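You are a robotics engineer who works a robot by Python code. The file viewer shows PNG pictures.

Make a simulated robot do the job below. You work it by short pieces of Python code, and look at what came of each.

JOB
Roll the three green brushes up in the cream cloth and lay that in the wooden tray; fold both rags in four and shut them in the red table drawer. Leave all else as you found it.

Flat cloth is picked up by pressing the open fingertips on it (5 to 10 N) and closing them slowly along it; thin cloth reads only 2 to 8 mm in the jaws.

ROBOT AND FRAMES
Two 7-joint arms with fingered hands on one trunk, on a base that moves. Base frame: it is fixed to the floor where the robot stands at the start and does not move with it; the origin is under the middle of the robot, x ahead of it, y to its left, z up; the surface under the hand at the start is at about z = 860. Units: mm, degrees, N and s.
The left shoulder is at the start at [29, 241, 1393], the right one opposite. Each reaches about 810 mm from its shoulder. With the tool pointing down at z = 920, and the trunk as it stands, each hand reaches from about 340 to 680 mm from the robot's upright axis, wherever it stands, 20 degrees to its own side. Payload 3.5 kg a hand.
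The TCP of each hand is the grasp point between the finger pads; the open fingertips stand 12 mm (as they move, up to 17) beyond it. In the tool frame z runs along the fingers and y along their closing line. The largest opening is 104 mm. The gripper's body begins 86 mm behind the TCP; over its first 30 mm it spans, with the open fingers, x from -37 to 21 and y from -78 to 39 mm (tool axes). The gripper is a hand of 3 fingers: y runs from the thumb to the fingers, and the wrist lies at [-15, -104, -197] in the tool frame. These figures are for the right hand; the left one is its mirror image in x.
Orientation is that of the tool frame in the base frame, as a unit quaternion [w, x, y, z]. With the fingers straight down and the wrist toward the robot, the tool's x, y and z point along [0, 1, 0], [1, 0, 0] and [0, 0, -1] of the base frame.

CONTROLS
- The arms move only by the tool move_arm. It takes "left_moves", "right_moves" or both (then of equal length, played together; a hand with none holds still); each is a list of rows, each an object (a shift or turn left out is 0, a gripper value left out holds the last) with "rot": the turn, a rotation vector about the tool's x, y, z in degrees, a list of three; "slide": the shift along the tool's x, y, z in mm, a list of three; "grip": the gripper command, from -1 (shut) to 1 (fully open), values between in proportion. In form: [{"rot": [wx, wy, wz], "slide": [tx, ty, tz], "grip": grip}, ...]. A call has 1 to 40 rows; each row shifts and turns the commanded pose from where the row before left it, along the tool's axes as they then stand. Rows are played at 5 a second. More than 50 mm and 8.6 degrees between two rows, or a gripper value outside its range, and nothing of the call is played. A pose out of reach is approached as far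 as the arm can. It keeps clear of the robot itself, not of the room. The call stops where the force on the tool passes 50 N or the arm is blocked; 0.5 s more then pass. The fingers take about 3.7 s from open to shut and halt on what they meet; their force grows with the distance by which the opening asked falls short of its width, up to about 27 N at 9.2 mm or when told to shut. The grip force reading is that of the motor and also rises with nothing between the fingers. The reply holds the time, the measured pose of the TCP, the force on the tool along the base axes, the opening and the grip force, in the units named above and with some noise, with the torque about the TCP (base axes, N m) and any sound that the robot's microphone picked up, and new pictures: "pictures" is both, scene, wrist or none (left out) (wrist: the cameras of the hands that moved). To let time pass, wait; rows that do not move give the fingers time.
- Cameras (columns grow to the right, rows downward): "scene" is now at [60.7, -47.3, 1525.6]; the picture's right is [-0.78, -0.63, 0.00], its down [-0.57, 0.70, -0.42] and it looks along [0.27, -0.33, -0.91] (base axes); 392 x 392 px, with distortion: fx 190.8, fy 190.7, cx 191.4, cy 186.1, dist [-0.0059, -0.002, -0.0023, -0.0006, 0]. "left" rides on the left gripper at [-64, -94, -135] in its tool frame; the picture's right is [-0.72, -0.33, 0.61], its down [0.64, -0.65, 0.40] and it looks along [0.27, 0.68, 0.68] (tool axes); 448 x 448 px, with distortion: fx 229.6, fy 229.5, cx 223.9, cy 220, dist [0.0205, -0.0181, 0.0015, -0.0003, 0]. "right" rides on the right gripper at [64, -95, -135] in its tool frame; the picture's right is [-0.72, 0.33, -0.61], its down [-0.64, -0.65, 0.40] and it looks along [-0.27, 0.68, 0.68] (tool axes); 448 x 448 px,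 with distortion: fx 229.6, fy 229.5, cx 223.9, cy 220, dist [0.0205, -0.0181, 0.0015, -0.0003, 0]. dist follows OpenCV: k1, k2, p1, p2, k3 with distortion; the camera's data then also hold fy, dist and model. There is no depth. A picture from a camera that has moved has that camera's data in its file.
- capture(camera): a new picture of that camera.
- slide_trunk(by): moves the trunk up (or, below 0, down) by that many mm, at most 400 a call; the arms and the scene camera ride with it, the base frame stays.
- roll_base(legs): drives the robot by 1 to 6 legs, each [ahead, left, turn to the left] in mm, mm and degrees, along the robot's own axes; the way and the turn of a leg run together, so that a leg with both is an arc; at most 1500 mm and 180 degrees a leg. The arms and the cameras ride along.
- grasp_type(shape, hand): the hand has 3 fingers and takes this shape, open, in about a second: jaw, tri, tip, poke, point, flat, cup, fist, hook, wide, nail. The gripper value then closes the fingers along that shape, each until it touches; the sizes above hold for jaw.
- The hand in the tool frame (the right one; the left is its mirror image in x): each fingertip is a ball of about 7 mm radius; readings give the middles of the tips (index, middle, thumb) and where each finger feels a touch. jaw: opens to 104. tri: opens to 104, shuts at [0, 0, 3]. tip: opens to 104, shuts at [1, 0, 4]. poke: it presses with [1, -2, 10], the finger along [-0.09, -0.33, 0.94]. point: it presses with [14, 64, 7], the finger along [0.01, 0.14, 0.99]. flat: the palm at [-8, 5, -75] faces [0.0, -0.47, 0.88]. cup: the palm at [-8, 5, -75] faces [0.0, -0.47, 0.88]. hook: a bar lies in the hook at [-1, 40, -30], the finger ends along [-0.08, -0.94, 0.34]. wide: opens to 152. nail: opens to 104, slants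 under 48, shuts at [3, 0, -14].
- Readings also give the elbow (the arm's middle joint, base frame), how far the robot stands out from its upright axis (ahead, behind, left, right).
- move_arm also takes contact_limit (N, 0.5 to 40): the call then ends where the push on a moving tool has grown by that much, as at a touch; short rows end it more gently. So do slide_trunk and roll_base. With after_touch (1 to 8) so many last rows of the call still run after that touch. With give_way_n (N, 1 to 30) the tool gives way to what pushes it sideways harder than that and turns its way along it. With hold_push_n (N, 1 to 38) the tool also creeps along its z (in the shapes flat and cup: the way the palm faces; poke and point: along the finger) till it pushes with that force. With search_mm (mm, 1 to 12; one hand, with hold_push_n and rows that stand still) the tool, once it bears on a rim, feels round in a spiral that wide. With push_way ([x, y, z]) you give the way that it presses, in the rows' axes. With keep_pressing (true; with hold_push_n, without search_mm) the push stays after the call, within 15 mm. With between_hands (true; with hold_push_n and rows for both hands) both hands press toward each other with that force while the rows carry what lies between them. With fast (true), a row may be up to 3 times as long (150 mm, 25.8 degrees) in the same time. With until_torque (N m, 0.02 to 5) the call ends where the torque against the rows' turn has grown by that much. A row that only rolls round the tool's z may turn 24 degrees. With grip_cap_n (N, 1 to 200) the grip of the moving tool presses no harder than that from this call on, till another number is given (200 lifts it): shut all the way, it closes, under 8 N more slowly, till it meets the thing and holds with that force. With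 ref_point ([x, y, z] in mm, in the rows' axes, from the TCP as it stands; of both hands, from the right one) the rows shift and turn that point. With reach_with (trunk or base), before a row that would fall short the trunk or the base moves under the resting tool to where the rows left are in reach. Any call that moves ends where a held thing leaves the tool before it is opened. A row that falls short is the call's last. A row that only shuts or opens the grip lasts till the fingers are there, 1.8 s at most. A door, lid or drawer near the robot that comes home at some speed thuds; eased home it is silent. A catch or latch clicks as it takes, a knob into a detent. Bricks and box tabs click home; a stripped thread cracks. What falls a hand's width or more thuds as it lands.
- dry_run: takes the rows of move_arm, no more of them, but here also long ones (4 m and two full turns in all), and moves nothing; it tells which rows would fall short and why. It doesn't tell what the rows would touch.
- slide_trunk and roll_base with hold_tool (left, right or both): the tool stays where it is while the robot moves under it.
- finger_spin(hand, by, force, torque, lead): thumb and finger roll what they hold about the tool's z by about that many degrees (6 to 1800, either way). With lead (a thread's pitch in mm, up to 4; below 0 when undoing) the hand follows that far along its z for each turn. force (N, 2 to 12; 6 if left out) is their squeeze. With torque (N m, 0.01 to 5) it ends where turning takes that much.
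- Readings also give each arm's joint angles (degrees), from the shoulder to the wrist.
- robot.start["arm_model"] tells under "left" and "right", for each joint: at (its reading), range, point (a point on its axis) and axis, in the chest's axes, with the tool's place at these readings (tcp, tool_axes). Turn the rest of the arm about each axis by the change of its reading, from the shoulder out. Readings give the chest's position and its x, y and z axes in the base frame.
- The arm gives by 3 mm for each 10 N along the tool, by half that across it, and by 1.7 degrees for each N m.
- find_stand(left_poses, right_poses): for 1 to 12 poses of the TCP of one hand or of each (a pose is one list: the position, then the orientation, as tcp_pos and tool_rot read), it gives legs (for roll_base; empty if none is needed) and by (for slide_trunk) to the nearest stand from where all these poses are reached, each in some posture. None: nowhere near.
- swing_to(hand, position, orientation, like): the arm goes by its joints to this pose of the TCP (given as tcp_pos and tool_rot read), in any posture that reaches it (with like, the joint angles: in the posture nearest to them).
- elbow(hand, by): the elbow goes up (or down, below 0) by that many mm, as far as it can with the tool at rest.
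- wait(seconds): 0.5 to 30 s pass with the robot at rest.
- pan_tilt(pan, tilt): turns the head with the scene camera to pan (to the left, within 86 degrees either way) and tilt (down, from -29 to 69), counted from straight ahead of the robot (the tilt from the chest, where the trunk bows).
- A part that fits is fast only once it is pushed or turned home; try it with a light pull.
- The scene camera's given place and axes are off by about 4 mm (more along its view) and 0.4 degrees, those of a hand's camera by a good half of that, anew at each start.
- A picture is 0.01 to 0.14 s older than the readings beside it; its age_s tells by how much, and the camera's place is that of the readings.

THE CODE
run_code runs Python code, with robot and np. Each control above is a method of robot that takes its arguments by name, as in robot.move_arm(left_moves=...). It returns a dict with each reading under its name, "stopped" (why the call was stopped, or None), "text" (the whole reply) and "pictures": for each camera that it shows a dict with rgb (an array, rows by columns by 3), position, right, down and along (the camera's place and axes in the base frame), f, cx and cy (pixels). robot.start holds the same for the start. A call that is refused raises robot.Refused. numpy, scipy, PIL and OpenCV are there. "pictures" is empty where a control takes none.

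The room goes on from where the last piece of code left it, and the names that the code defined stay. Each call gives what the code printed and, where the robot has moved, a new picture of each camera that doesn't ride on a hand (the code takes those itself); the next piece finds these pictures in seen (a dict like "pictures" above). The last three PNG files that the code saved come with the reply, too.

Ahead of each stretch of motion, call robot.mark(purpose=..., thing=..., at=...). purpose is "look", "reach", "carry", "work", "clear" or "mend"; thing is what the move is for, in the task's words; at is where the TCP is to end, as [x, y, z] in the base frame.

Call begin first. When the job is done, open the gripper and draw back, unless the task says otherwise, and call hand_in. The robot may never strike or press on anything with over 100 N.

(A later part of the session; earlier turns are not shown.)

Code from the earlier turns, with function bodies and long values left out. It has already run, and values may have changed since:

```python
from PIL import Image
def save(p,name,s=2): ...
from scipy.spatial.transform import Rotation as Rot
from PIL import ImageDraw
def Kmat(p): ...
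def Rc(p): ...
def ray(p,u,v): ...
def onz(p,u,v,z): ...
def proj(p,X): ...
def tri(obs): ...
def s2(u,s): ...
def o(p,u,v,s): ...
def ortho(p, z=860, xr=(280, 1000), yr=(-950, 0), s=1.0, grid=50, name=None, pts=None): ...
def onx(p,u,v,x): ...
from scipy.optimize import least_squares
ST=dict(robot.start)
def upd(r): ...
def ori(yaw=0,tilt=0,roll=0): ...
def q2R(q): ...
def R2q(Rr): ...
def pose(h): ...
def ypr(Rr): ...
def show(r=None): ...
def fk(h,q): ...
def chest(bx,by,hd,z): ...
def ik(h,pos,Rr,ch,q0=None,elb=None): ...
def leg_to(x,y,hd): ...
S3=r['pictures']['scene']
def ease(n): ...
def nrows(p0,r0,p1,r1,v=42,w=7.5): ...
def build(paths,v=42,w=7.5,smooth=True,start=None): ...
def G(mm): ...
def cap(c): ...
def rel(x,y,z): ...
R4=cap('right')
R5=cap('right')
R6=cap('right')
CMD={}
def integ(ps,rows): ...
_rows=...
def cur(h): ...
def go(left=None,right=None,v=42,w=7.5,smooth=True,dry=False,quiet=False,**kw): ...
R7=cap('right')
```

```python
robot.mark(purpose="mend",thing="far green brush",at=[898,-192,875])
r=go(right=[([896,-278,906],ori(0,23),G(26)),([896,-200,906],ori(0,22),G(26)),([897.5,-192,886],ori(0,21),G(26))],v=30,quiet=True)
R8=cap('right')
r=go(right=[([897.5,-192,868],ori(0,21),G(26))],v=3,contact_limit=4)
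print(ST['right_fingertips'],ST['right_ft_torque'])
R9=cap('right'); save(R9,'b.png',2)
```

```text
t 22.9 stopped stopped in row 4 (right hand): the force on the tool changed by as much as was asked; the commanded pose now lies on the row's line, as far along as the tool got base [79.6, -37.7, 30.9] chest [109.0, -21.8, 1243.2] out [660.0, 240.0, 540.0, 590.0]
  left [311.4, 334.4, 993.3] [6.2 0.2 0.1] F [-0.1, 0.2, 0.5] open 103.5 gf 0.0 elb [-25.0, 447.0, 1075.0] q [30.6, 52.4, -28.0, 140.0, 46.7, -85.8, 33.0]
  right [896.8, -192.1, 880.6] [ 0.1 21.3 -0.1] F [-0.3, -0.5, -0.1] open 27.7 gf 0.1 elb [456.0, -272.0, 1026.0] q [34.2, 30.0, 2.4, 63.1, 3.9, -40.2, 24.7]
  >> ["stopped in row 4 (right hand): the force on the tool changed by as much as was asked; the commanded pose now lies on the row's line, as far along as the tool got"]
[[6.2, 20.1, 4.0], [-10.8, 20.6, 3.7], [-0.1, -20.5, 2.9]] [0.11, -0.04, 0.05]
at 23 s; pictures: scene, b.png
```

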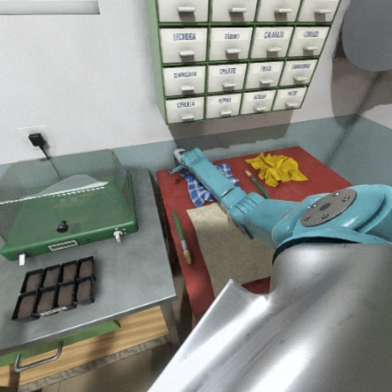

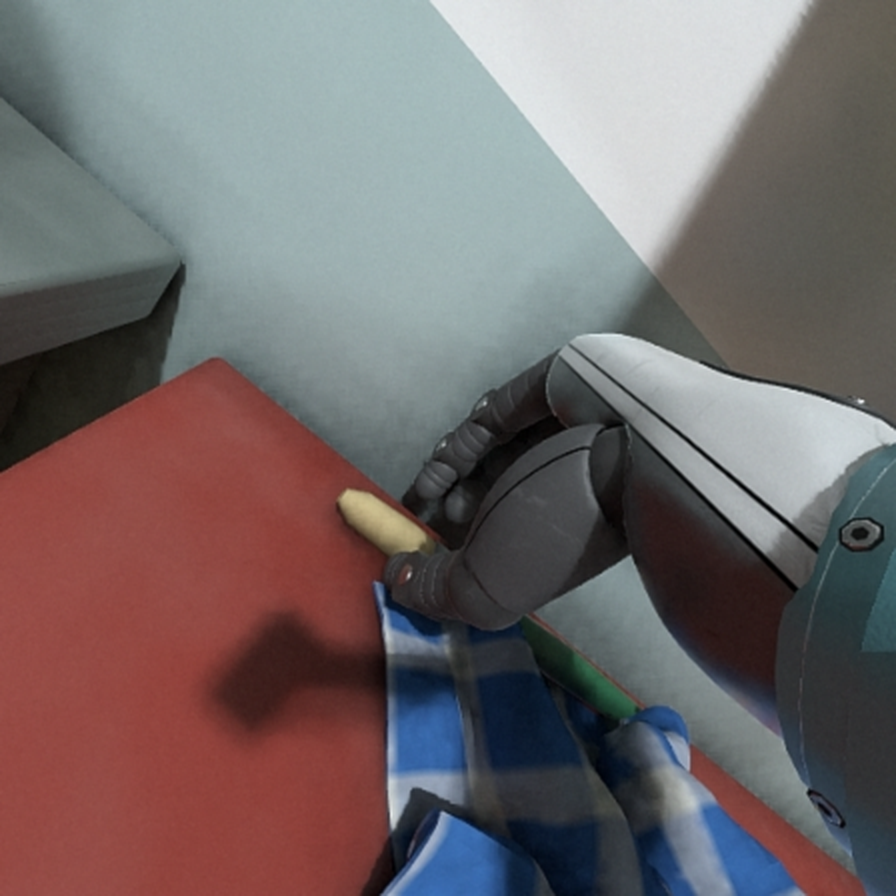

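```python
def crop(p,u,v,hw=50,s=8,name=None,pts=None):
    u0,v0=int(max(0,u-hw)),int(max(0,v-hw))
    im=Image.fromarray(p['rgb'][v0:v0+2*hw,u0:u0+2*hw]); im=im.resize((im.width*s,im.height*s),Image.BICUBIC)
    d=ImageDraw.Draw(im,'RGBA')
    for k in range((u0//10+1)*10,u0+2*hw,10): d.line([((k-u0+.5)*s,0),((k-u0+.5)*s,8)],fill=(0,255,255,255)); d.text(((k-u0+.5)*s+2,8),str(k),fill=(0,255,255,255))
    for k in range((v0//10+1)*10,v0+2*hw,10): d.line([(0,(k-v0+.5)*s),(8,(k-v0+.5)*s)],fill=(0,255,255,255)); d.text((10,(k-v0+.5)*s-5),str(k),fill=(0,255,255,255))
    if pts is not None:
        for a,b in proj(p,pts):
            a,b=(a-u0+.5)*s,(b-v0+.5)*s; d.ellipse([a-3,b-3,a+3,b+3],outline=(255,0,255,255))
    if name: im.save(name)
    return im
def tips(h):
    p,Rr=pose(h); return p+Rr.apply(np.array(ST[h+'_fingertips']))
print(tips('right').round(1))
crop(R9,205,275,55,8,'a.png',pts=tips('right'))
print('rag corner',onz(R9,s2(375,2),s2(581,2),860))
print('tip',tri([o(R4,277,343,2),o(R5,103,370,2),o(R6,127,336,2),o(R7,116,324,2),o(R9,340,495,2)]))
save(R8,'b.png',2)
ortho(R9,z=860,xr=(800,980),yr=(-380,-80),name='c.png',s=3,grid=20)
```

```text
[[ 917.  -185.9  884.1]
 [ 917.4 -202.9  884.6]
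 [ 878.7 -192.2  870.5]]
rag corner [ 880.34325256 -185.69322549  860.        ]
tip (array([ 898.5, -158.8,  865.9]), [1.3, 0.9, 0.4, 1.3, 0.8])
at 23 s; pictures: a.png, b.png, c.png
```

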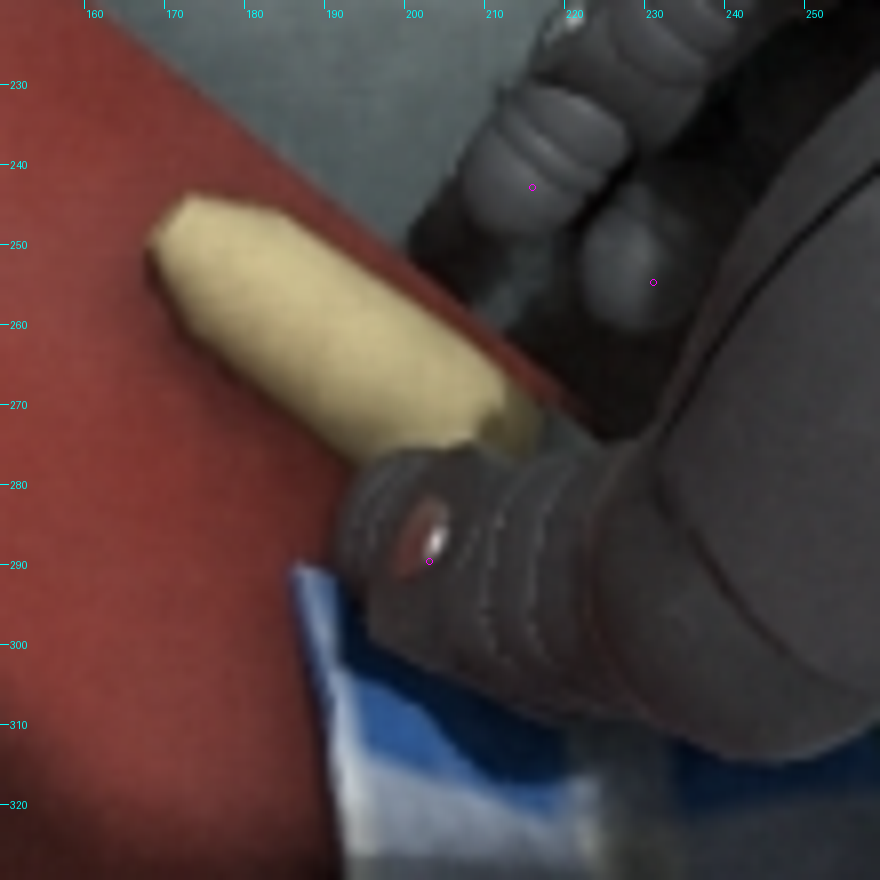

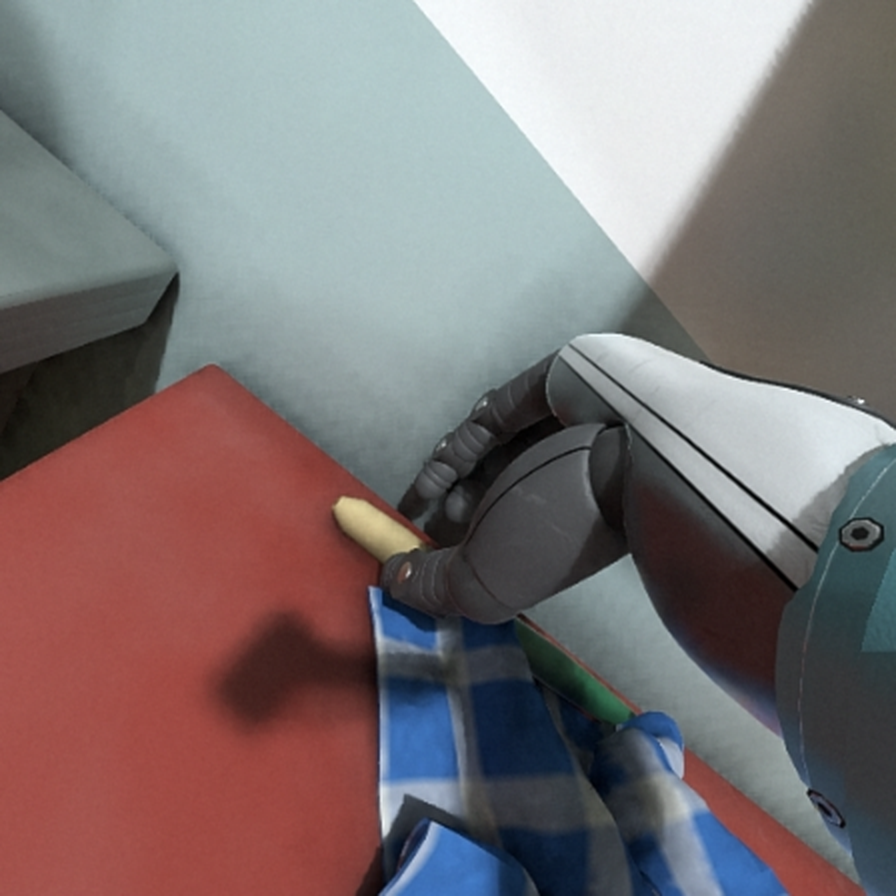

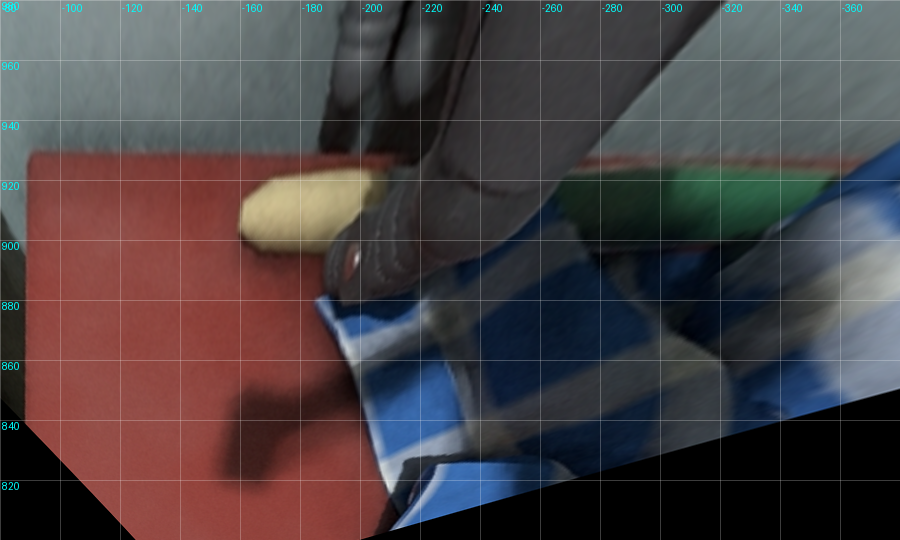

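```python
show()
robot.mark(purpose="mend",thing="far green brush",at=[877,-180,873])
r=go(right=[([888,-186,889],ori(0,17),G(26)),([875,-180,889],ori(0,10),G(60),2),([876.5,-180,884],ori(0,6),G(60),4)],v=15,w=5,quiet=True)
print(ST['right_fingertips'],ST['right_wrist_force'],tips('right').round(1))
if np.linalg.norm(ST['right_wrist_force'])<3:
    r=go(right=[([876.5,-180,866],ori(0,6),G(60))],v=3,contact_limit=4)
print(ST['right_fingertips'],ST['right_ft_torque'],tips('right').round(1))
R10=cap('right'); save(R10,'b.png',2)
```

```text
t 22.9 stopped stopped in row 4 (right hand): the force on the tool changed by as much as was asked; the commanded pose now lies on the row's line, as far along as the tool got base [79.6, -37.7, 30.9] chest [109.0, -21.8, 1243.2] out [660.0, 240.0, 540.0, 590.0]
  left [311.4, 334.4, 993.3] [6.2 0.2 0.1] F [-0.1, 0.2, 0.5] open 103.5 gf 0.0 elb [-25.0, 447.0, 1075.0] q [30.6, 52.4, -28.0, 140.0, 46.7, -85.8, 33.0]
  right [896.8, -192.1, 880.6] [ 0.1 21.3 -0.1] F [-0.3, -0.5, -0.1] open 27.7 gf 0.1 elb [456.0, -272.0, 1026.0] q [34.2, 30.0, 2.4, 63.1, 3.9, -40.2, 24.7]
[[6.0, 37.3, 4.4], [-11.0, 36.6, 4.3], [0.1, -37.6, 2.7]] [0.2, -0.1, 0.2] [[ 914.3 -174.3  883.1]
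 [ 913.5 -191.3  883. ]
 [ 839.6 -180.1  877. ]]
t 26.2 stopped stopped in row 6 (right hand): the force on the tool changed by as much as was asked; the commanded pose now lies on the row's line, as far along as the tool got base [79.6, -37.7, 30.9] chest [108.9, -21.8, 1243.2] out [670.0, 240.0, 540.0, 580.0]
  left [311.4, 334.4, 993.2] [6.2 0.2 0.1] F [-0.1, -0.3, 0.2] open 103.5 gf 0.0 elb [-25.0, 447.0, 1075.0] q [30.6, 52.4, -28.0, 140.0, 46.7, -85.8, 33.0]
  right [877.1, -180.2, 876.2] [-0.1  5.8  0.3] F [0.0, 0.0, 1.3] open 60.4 gf 0.0 elb [481.0, -258.0, 1050.0] q [42.3, 30.5, -0.3, 58.0, 12.3, -56.7, 18.4]
  >> ['right_touch: [-, -, [3.9, -41.7, 12.3]]', "stopped in row 6 (right hand): the force on the tool changed by as much as was asked; the commanded pose now lies on the row's line, as far along as the tool got"]
[[6.0, 37.3, 4.4], [-11.0, 36.6, 4.3], [0.1, -37.6, 2.7]] [0.04, 0.1, 0.01] [[ 914.7 -174.2  875.6]
 [ 913.9 -191.2  875.6]
 [ 840.  -180.   869.7]]
at 26 s; pictures: scene, b.png
```

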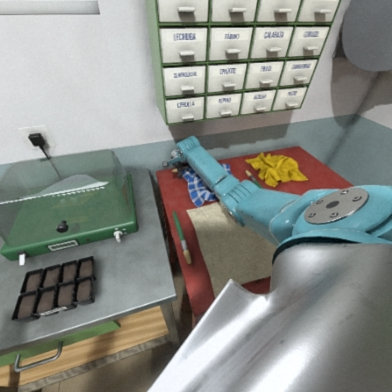

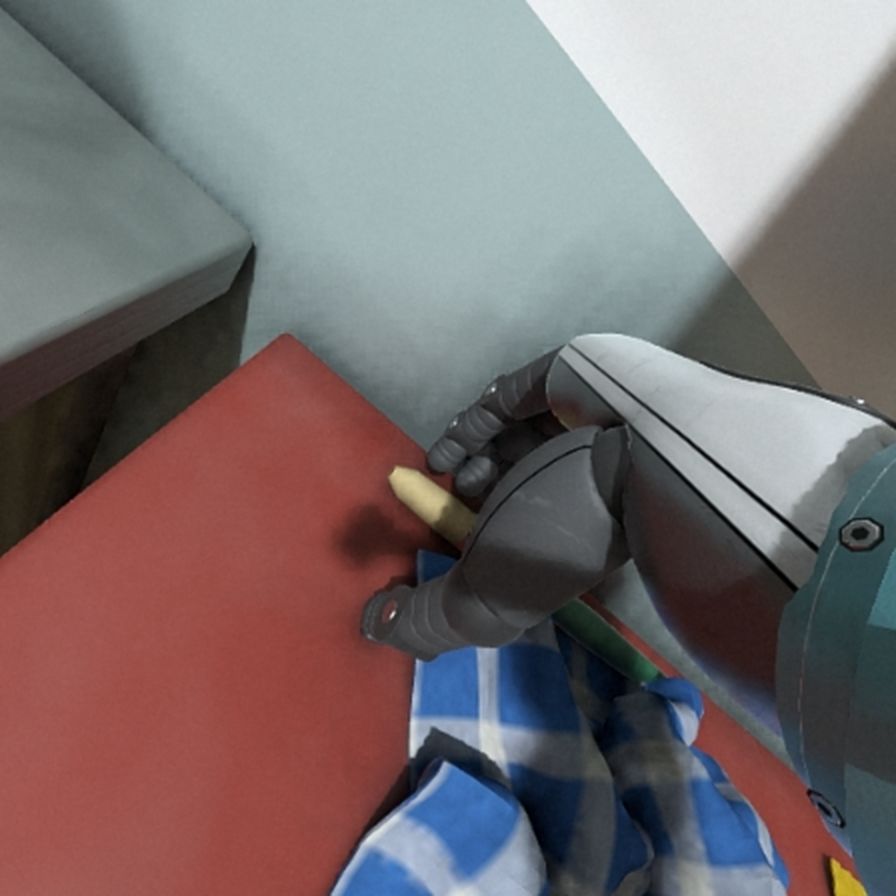

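```python
TZ=860.
robot.mark(purpose="reach",thing="far green brush",at=[878,-180,873])
r=go(right=[([876,-180,874.8],ori(0,3),G(52),2),([876,-180,873.2],ori(0,0),G(42),2),([878,-180,872.8],ori(0,-1),-1,8)],v=10,w=3,smooth=False,grip_cap_n=14)
print(ST['right_fingertips'],ST['right_ft_torque'],tips('right').round(1))
R11=cap('right'); save(R11,'b.png',2)
```

```text
t 29.1 stopped None base [79.6, -37.7, 30.9] chest [109.2, -21.9, 1243.2] out [660.0, 240.0, 540.0, 580.0]
  left [311.6, 334.3, 993.3] [6.2 0.2 0.1] F [-0.1, -0.1, 0.1] open 103.5 gf 0.1 elb [-25.0, 447.0, 1075.0] q [30.6, 52.4, -28.0, 140.0, 46.7, -85.8, 33.0]
  right [878.2, -179.5, 873.1] [ 0.4 -1.2 -0.4] F [0.1, 0.0, 0.4] open 13.9 gf 13.6 elb [502.0, -242.0, 1076.0] q [50.5, 30.1, -2.2, 46.8, 14.3, -59.8, 13.5]
  >> ['right_touch: [[4.9, 2.6, 4.0], [-11.5, 7.4, 3.2], [1.3, -11.4, 1.8]]']
[[6.2, 8.3, 4.2], [-10.4, 13.1, 2.7], [0.3, -15.6, 2.1]] [-0.01, 0.02, 0.01] [[ 886.4 -173.3  868.7]
 [ 891.3 -189.8  870.2]
 [ 862.6 -179.3  871.3]]
at 29 s; pictures: scene, b.png
```

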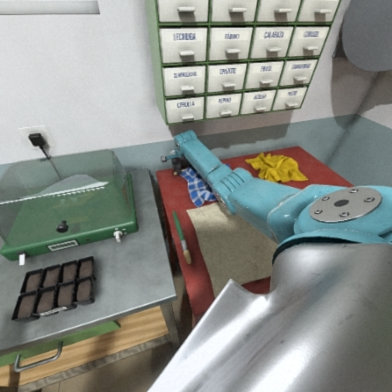

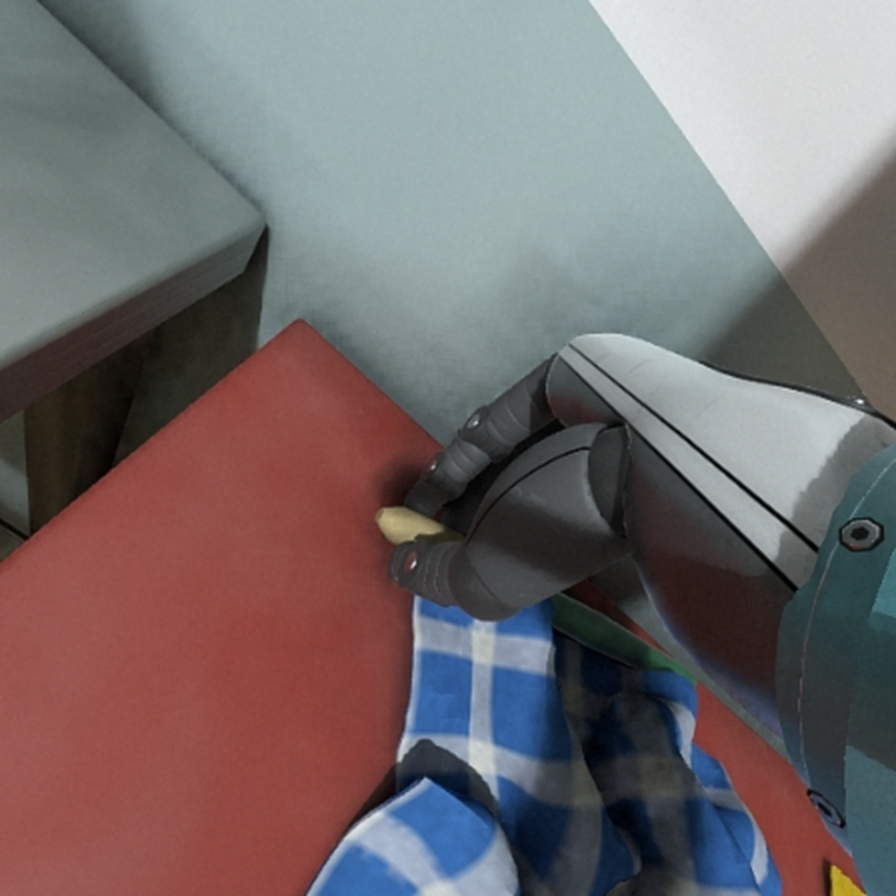

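```python
robot.mark(purpose="carry",thing="far green brush",at=[720,-215,960])
r=go(right=[([876,-180,895],ori(0,3),-1,3),([868,-182,925],ori(0,14),-1,3)],v=15,grip_cap_n=20)
R12=cap('right'); save(R12,'b.png',2); print(ST['right_fingertips'])
```

```text
t 30.8 stopped None base [79.6, -37.7, 30.9] chest [109.2, -21.9, 1243.2] out [640.0, 240.0, 540.0, 570.0]
  left [311.6, 334.3, 993.3] [6.2 0.2 0.1] F [-0.3, -0.1, 0.2] open 103.5 gf 0.1 elb [-25.0, 447.0, 1075.0] q [30.6, 52.4, -28.0, 140.0, 46.7, -85.8, 33.0]
  right [867.4, -182.4, 925.0] [-0.5 14.1  0.2] F [-0.4, -0.7, -0.5] open 8.9 gf 20.2 elb [458.0, -282.0, 1031.0] q [34.1, 32.1, 2.6, 76.1, 8.8, -59.9, 23.8]
  >> ['right_touch: [[7.1, 2.9, 3.5], [-12.0, 6.0, 2.1], [-1.1, -11.3, 3.3]]']
[[7.9, 7.3, 4.2], [-11.3, 10.7, 3.0], [-1.3, -15.2, 3.1]]
at 31 s; pictures: scene, b.png
```

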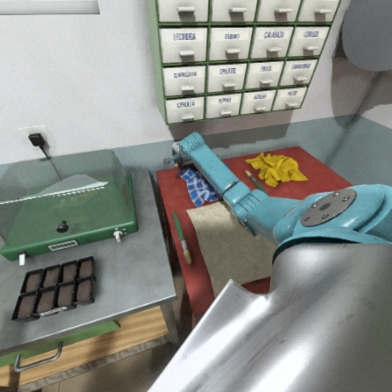

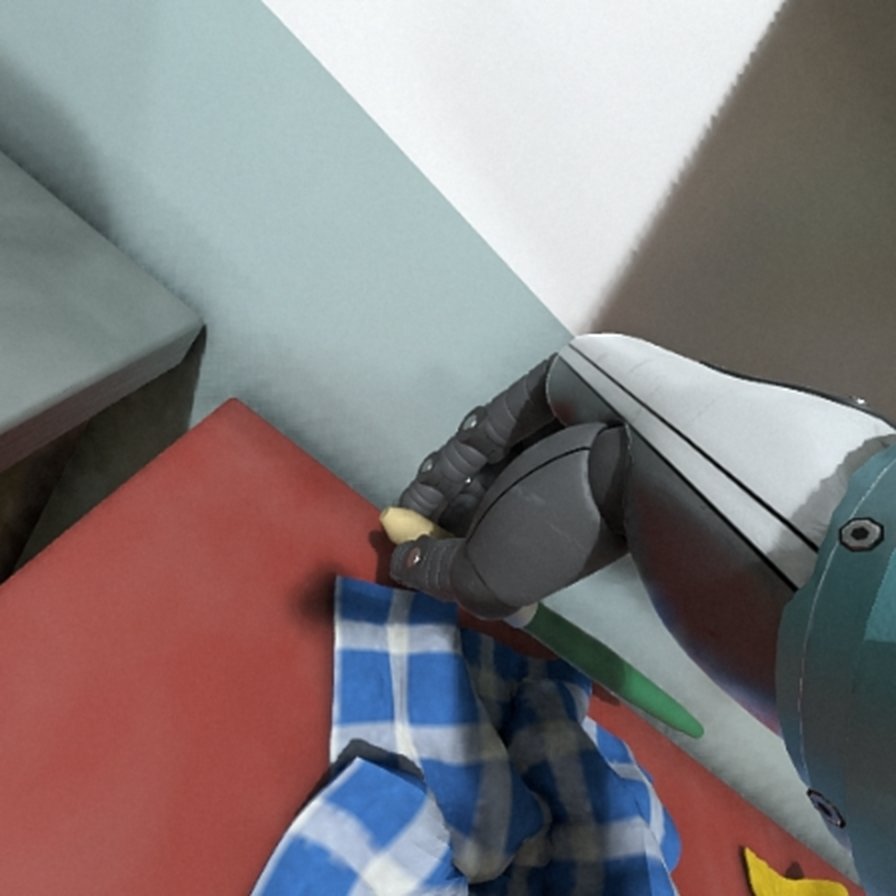

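```python
p,Rr=pose('right'); c=np.array(R12['position'])
d1=ray(R12,s2(385,2),s2(514,2)); d2=ray(R12,s2(702,2),s2(733,2))
g=p+Rr.apply([-1.5,-3.5,3.5])  # middle of the contacts
def f(x):
    a=c+d1*x[0]; b=c+d2*x[1]; u=(b-a)/np.linalg.norm(b-a); e=(g-a)-u*((g-a)@u)
    return list(e)+[np.linalg.norm(b-a)-216]
s=least_squares(f,[170,250]); a=c+d1*s.x[0]; b=c+d2*s.x[1]
print(s.fun.round(1),a.round(1),b.round(1)); aT,bT=Rr.inv().apply(a-p),Rr.inv().apply(b-p); print(aT.round(1),bT.round(1))
u=(b-a)/np.linalg.norm(b-a); print('yaw',np.degrees(np.arctan2(u[0],-u[1])),'droop',np.degrees(np.arcsin(-u[2])))
# tool pose that lays it along -y
uT=(bT-aT)/np.linalg.norm(bT-aT); u0=ori(0,0).apply(uT); ax=np.cross(u0,[0,-1,0]); Rp=Rot.from_rotvec(ax/np.linalg.norm(ax)*np.arcsin(np.linalg.norm(ax)))*ori(0,0)
pp=np.array([452,-196,869.])-Rp.apply(aT); print(pp,ypr(Rp))
go(right=[([740,-195,945],ori(0,14),-1),(pp+[60,0,55],Rp,-1),(pp+[0,0,8],Rp,-1)],dry=True)
```

```text
[-0.1 -0.  -0.2 -0. ] [ 863.1 -163.4  921.2] [ 883.4 -378.4  918. ]
[19.  -5.3  2.7] [-195.9   15.5   10.3]
yaw 5.393611292592331 droop 0.8453716331718649
[ 455.45580205 -215.27901101  872.34040518] [-5.5  0.1 -2. ]
13 rows; right hand would fall short: row 9, 10, 11, 12, 13 (row 9: joint 4 at its end (1 is at the shoulder); short by 15.0 mm and 1.0 degrees; the last pose is in reach with the trunk moved by 50.0 mm; with reach_with the robot looks for a place from which the rows are in reach)
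right fingertips at the last pose, as now bent (base frame): [[464.0, -210.0, 876.0], [466.0, -229.0, 878.0], [441.0, -217.0, 877.0]]
at 31 s; pictures: scene
```

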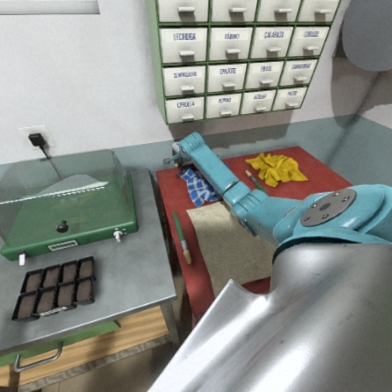

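```python
def chest(bx,by,hd,z):
    Rz=Rot.from_euler('z',hd,degrees=True).as_matrix(); k=(1393-z)/150
    return np.array([bx,by,0])+Rz@np.array([10+24*k,0,z]), Rz@Rot.from_euler('y',1.5+4.2*k,degrees=True).as_matrix()
for bx in (20,45):
    ch=chest(bx,-295,0,1243); print(bx)
    print(' b1',ik('left',np.array([570,-110,873.]),ori(-90),ch))
    for yw,rl in ((90,-15),(75,-10),(90,-25)):
        print(' b3',yw,rl,ik('right',np.array([685,-483,873.]),ori(yw,0,rl),ch))
    print(' b3 neg',ik('right',np.array([685,-483,873.]),ori(-90,0,10),ch,q0=[50,20,0,40,0,-60,100]))
    print(' near',ik('left',np.array([365,-200,873.]),ori(0),ch))
    print(' place',ik('right',np.array([455,-215,873.]),ori(-5),ch))
    print(' hold',ik('right',np.array([620,-330,950.]),ori(0,10),ch))
```

```text
20
 b1 (0.0, array([ 51.,  12., -12.,  55.,  54., -95., -82.]), array([3.060e+02, 1.000e+00, 1.054e+03]), array([ 585.,   -5., 1070.]))
 b3 90 -15 (13.7, array([  73.,    5.,    2.,   11.,   40.,  -70., -111.]), array([ 362., -560., 1152.]), array([ 629., -584., 1070.]))
 b3 75 -10 (6.6, array([ 73.,   4.,   6.,  11.,  34., -66., -95.]), array([ 363., -557., 1152.]), array([ 630., -577., 1071.]))
 b3 90 -25 (0.0, array([  62.,    6.,   -3.,   32.,   47.,  -71., -110.]), array([ 339., -567., 1098.]), array([ 615., -587., 1058.]))
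 b3 neg (18.5, array([ 73., -13., -21.,  11., -24., -80., 117.]), array([ 353., -459., 1151.]), array([ 611., -388., 1068.]))
 near (0.0, array([ -9.,  -6., -28., 133., -25., -87.,  15.]), array([  25., -100.,  946.]), array([ 261., -185., 1070.]))
 place (0.0, array([ 21., -20., -44.,  90., -31., -90.,  45.]), array([ 168., -413.,  980.]), array([ 350., -221., 1070.]))
 hold (0.0, array([ 38., -15., -19.,  85., -20., -76.,  21.]), array([ 249., -447., 1010.]), array([ 483., -345., 1126.]))
45
 b1 (0.0, array([ 46.,  16., -15.,  66.,  59., -96., -77.]), array([ 309.,   19., 1035.]), array([ 585.,   -5., 1070.]))
 b3 90 -15 (0.0, array([  66.,    5.,    0.,   25.,   42.,  -78., -106.]), array([ 374., -563., 1118.]), array([ 649., -587., 1067.]))
 b3 75 -10 (0.0, array([ 60.,   7.,  -6.,  37.,  44., -75., -84.]), array([ 361., -567., 1091.]), array([ 639., -579., 1070.]))
 b3 90 -25 (0.0, array([  53.,   11.,  -11.,   50.,   54.,  -74., -101.]), array([ 336., -587., 1059.]), array([ 615., -587., 1058.]))
 b3 neg (2.6, array([ 72., -14., -21.,  11., -24., -83., 118.]), array([ 376., -455., 1150.]), array([ 632., -380., 1065.]))
 near (0.0, array([-14.,  -6., -30., 137., -28., -85.,  15.]), array([ 22., -99., 951.]), array([ 261., -185., 1070.]))
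 place (0.0, array([ 17., -20., -46.,  94., -34., -91.,  44.]), array([ 171., -413.,  973.]), array([ 350., -221., 1070.]))
 hold (0.0, array([ 33., -15., -21.,  92., -21., -79.,  20.]), array([ 255., -445.,  998.]), array([ 483., -345., 1126.]))
at 31 s; pictures: none, as the robot has not moved
```

```python
robot.mark(purpose="carry",thing="far green brush",at=[620,-300,950])
r=go(right=[([760,-215,945],ori(0,14),-1),([620,-300,950],ori(-3,8),-1)],v=35,grip_cap_n=14,quiet=True)
r=upd(robot.roll_base(legs=[leg_to(40,-292,0)],hold_tool='right')); show(r); print(r['text'][-300:]); CMD.clear()
r=upd(robot.pan_tilt(pan=0,tilt=48)); S5=r['pictures']['scene']; save(S5,'a.png',3)
R13=cap('right'); L13=cap('left'); save(R13,'b.png',2); save(L13,'c.png',2)
```

```text
>> ['right_touch: [[4.9, 3.9, 4.2], [-10.8, 3.7, 2.9], [-0.6, -10.6, 2.8]]']
t 38.9 stopped None base [26.4, -287.0, -1.9] chest [64.9, -288.7, 1242.9] out [630.0, 240.0, 540.0, 300.0]
  left [428.0, -99.0, 993.3] [-26.7   0.2   0.1] F [0.1, -0.2, 0.0] open 103.5 gf 0.0 elb [206.0, 178.0, 1075.0] q [30.7, 52.4, -28.0, 140.1, 46.8, -85.9, 33.0]
  right [611.2, -313.3, 950.6] [-4.6  7.9  0.1] F [-0.1, -0.6, -0.1] open 10.1 gf 14.6 elb [281.0, -482.0, 1022.0] q [44.0, -7.2, -36.8, 84.5, -11.1, -84.7, 39.4]
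 1022.0]
trunk travel left (down, up): [-337.0, 417.0]
robot x, y, heading: [26.4, -287.0, -1.9]
stands out: [630.0, 240.0, 540.0, 300.0]
chest position: [64.9, -288.7, 1242.9]
chest axes: [[0.9945, -0.0336, -0.0996], [0.0338, 0.9994, -0.0001], [0.0995, -0.0032, 0.995]]
head pan, tilt: [-48.1, 41.9]
at 40 s; pictures: scene, a.png, b.png, c.png
```

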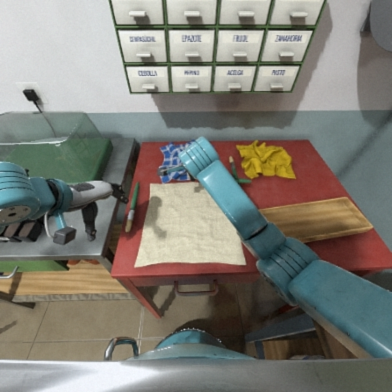

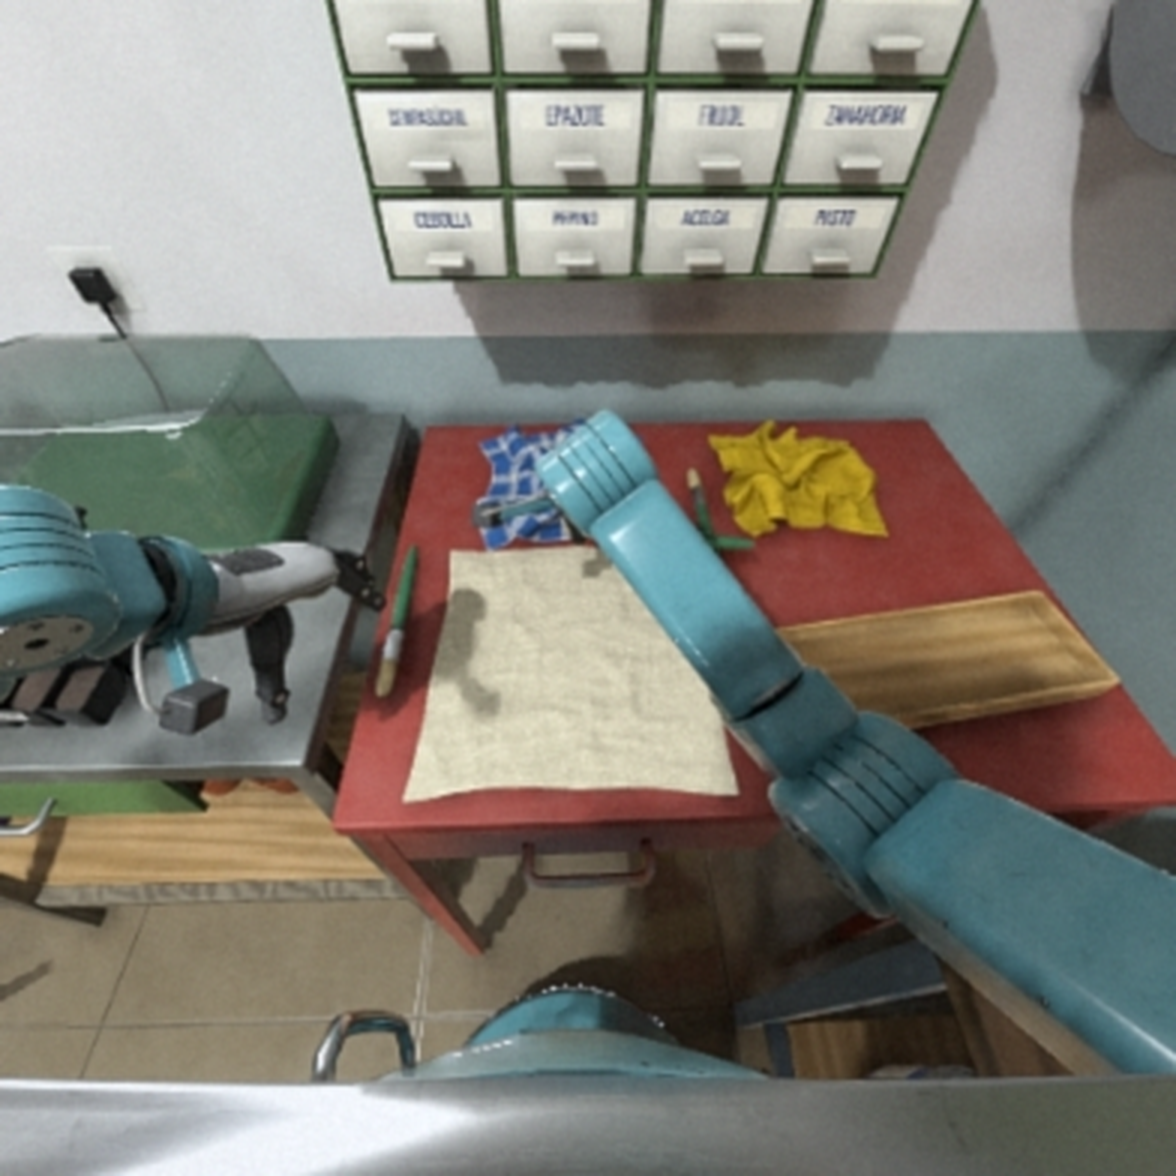

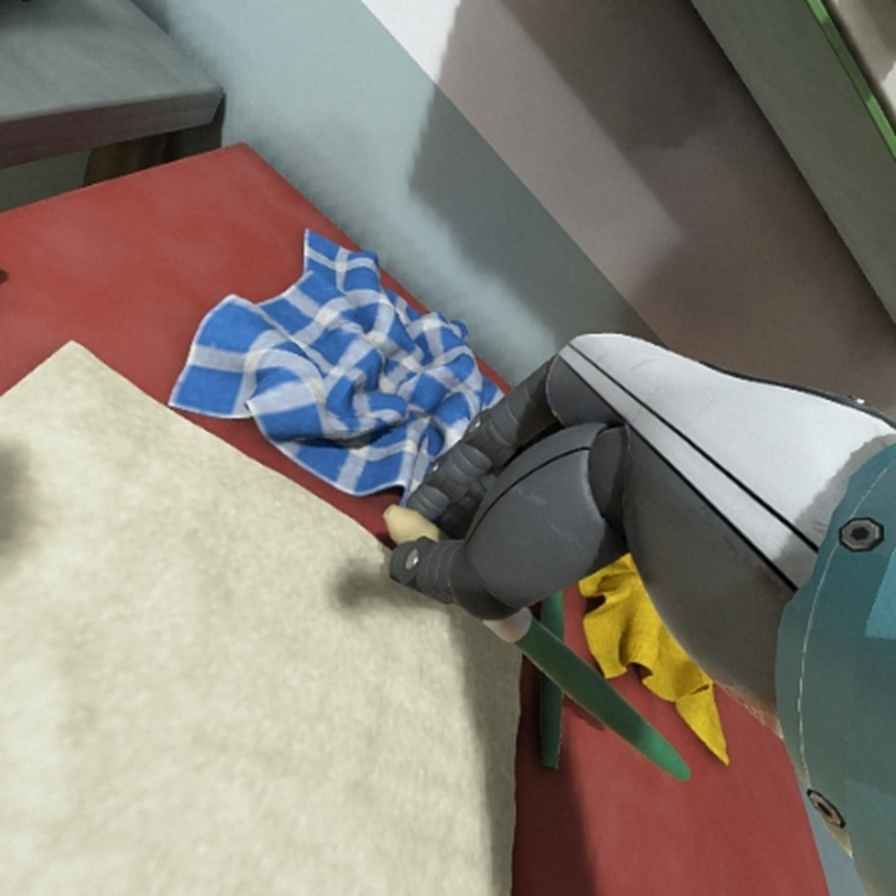

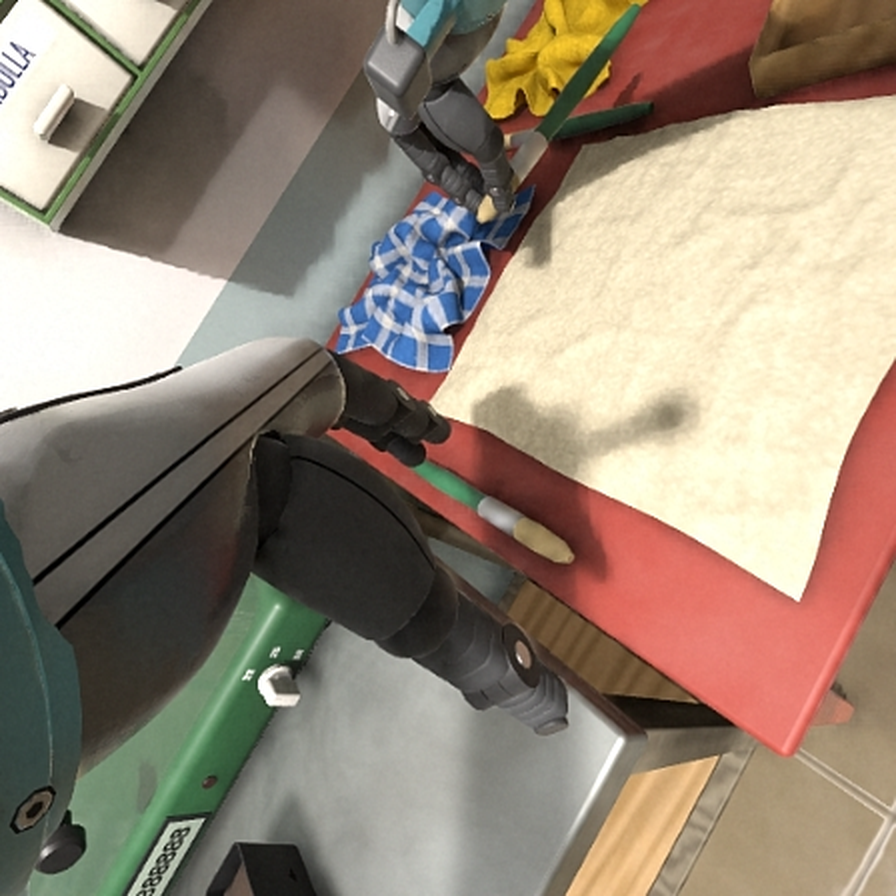

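```python
ortho(S5,z=860,name='a.png',s=1.1,yr=(-1000,0))
ortho(L13,z=861,xr=(300,720),yr=(-550,-50),name='b.png',s=2,grid=20)
ortho(R13,z=861,xr=(450,950),yr=(-650,-50),name='c.png',s=1.7,grid=20)
print('held tail',tri([o(R13,685,776,2),o(L13,638,6,2)]),'held tip',tri([o(R13,387,512,2),o(L13,482,220,2)]))
print('b1 tip',onz(L13,s2(573,2),s2(559,2),867))
print('b3 tail',tri([o(R13,551,768,2),o(L13,652,106,2)]))
```

```text
held tail (array([ 596.8, -518.3,  924.8]), [0.2, 0.2]) held tip (array([ 617.7, -300.6,  936.2]), [1.1, 1.1])
b1 tip [ 450.97647486 -107.16425448  867.        ]
b3 tail (array([ 598. , -494.8,  854.2]), [0.5, 0.5])
at 40 s; pictures: a.png, b.png, c.png
```

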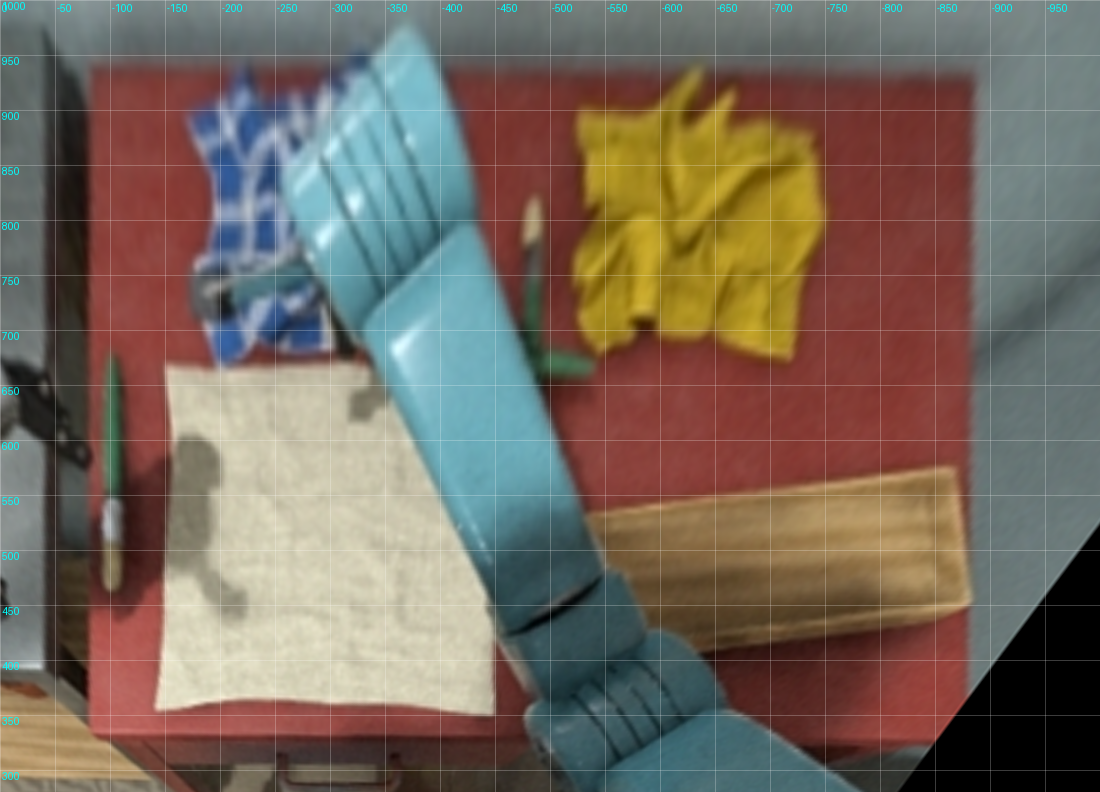

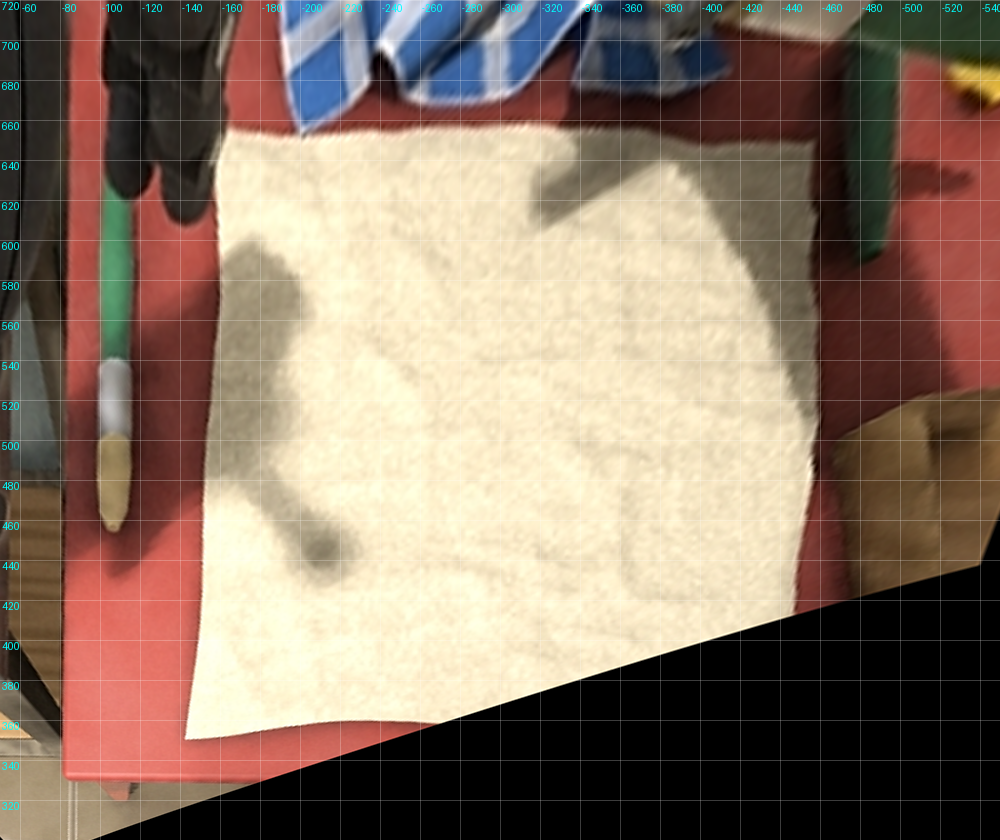

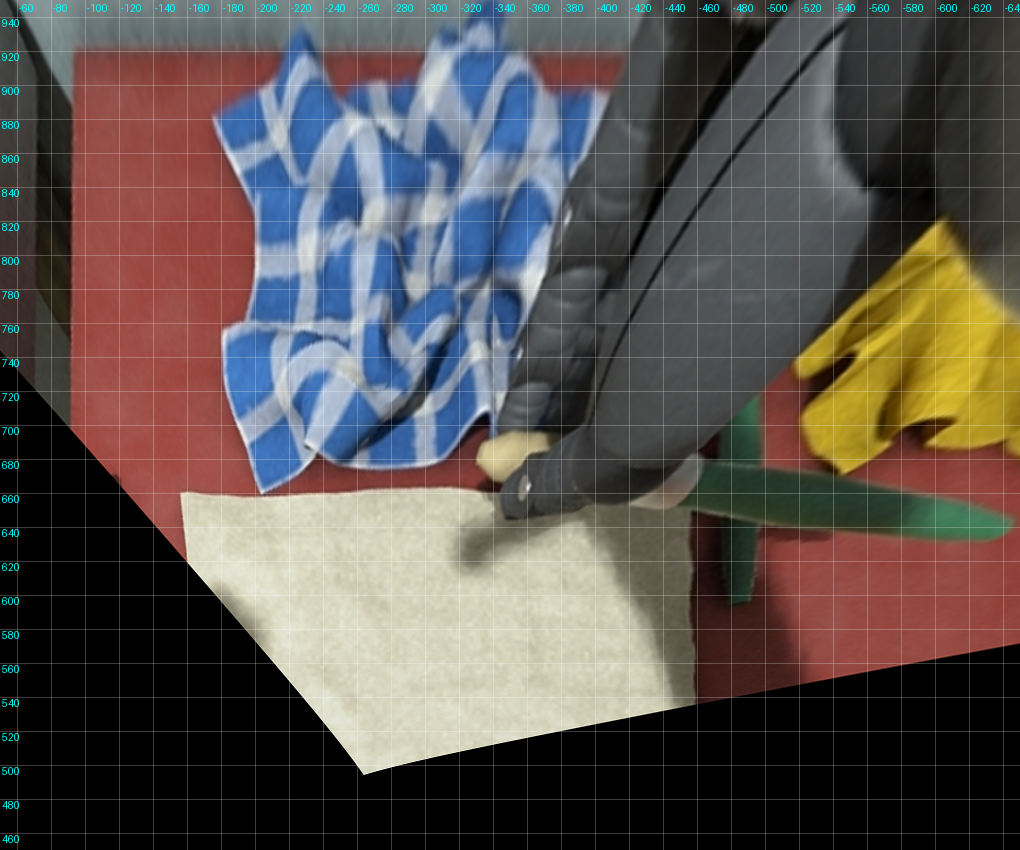

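```python
print('lid back right top',tri([o(S5,255,340,3),o(S3,355,538,3)]))
print('lid front right top',tri([o(S5,185,425,3),o(S3,342,638,3)]))
def held_axis(P,h,tipuv,tailuv,gT,Lb=216):
    p,Rr=pose(h); c=np.array(P['position']); d1=ray(P,*tipuv); d2=ray(P,*tailuv); g=p+Rr.apply(gT)
    def f(x):
        a=c+d1*x[0]; b=c+d2*x[1]; u=(b-a)/np.linalg.norm(b-a); e=(g-a)-u*((g-a)@u)
        return list(e)+[np.linalg.norm(b-a)-Lb]
    s=least_squares(f,[170,250]); a=c+d1*s.x[0]; b=c+d2*s.x[1]
    return Rr.inv().apply(a-p),Rr.inv().apply(b-p),s.fun.round(1)
aT,bT,e=held_axis(R13,'right',(s2(387,2),s2(512,2)),(s2(685,2),s2(776,2)),[-1.5,-3.5,3.5]); print(aT,bT,e)
p,Rr=pose('right'); print(p+Rr.apply(bT), proj(S5,p+Rr.apply(bT))*3, proj(L13,p+Rr.apply(bT))*2)
uT=(bT-aT)/np.linalg.norm(bT-aT); u0=ori(0,0).apply(uT); ax=np.cross(u0,[0,-1,0]); Rp=Rot.from_rotvec(ax/np.linalg.norm(ax)*np.arcsin(np.linalg.norm(ax)))*ori(0,0)
pp=np.array([452,-192,869.])-Rp.apply(aT); print(pp,ypr(Rp))
go(left=[([510,-80,965],ori(-60),G(36)),([555,-90,935],ori(-88),G(36))],right=[(pp+[40,-20,45],Rp,-1),(pp+[0,0,8],Rp,-1)],dry=True)
```

```text
lid back right top (array([ 793.5,   47.7, 1079.7]), [0.5, 0.5])
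lid front right top (array([ 637.1,   65.9, 1072.3]), [3.0, 3.0])
[18.67061665 -4.24097271  2.32138009] [-196.55622843   -4.6775336    20.57554597] [ 0.7 -0.1  0.6 -0. ]
[ 593.91868327 -509.5691405   929.14166511] [[755.04248914 547.01280004]] [[633.86481977   7.28992598]]
[ 456.2785009  -210.39903527  872.89056713] [ 0.1 -0.  -4.8]
10 rows; every row is in reach
left fingertips at the last pose, as now bent (base frame): [[551.0, -148.0, 932.0], [568.0, -148.0, 931.0], [553.0, -31.0, 933.0]]
right fingertips at the last pose, as now bent (base frame): [[464.0, -206.0, 877.0], [466.0, -221.0, 879.0], [440.0, -211.0, 878.0]]
at 40 s; pictures: scene
```

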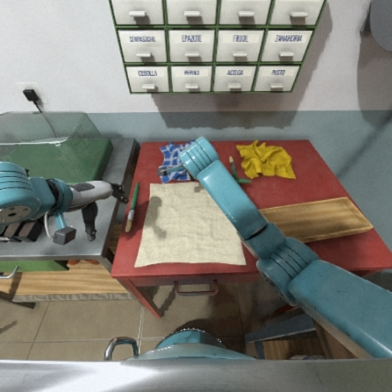

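```python
robot.mark(purpose="carry",thing="first green brush onto the cream cloth",at=list(map(float,pp)))
r=go(left=[([510,-85,965],ori(-60),G(36)),([550,-95,930],ori(-86),G(36)),([553,-100,915],ori(-90),G(36),3)],
     right=[(pp+[45,-25,45],Rp,-1),(pp+[0,0,12],Rp,-1),(pp+[0,0,1.5],Rp,-1,3)],v=38)
R14=cap('right'); L14=cap('left'); save(R14,'b.png',2); save(L14,'c.png',2)
ortho(L14,z=867,xr=(420,720),yr=(-260,-40),name='a.png',s=3,grid=20)
```

```text
t 43.3 stopped None base [26.3, -287.1, -1.9] chest [64.9, -288.9, 1243.6] out [580.0, 240.0, 470.0, 300.0]
  left [553.2, -99.9, 914.8] [-90.1   0.2  -0.1] F [-0.1, 0.2, 0.5] open 35.7 gf 0.0 elb [306.0, 97.0, 1083.0] q [53.5, 33.9, -40.0, 74.7, 84.6, -84.0, -65.1]
  right [456.3, -210.4, 874.0] [ 0.1 -0.1 -4.8] F [0.1, 0.2, 0.5] open 9.7 gf 14.6 elb [320.0, -487.0, 1066.0] q [59.4, -4.3, -86.3, 88.6, 16.1, -96.3, 82.6]
  >> ['right_touch: [[4.8, 5.1, 3.1], [-12.6, 5.0, 3.1], [-0.8, -10.7, 3.4]]']
at 43 s; pictures: scene, b.png, c.png, a.png
```

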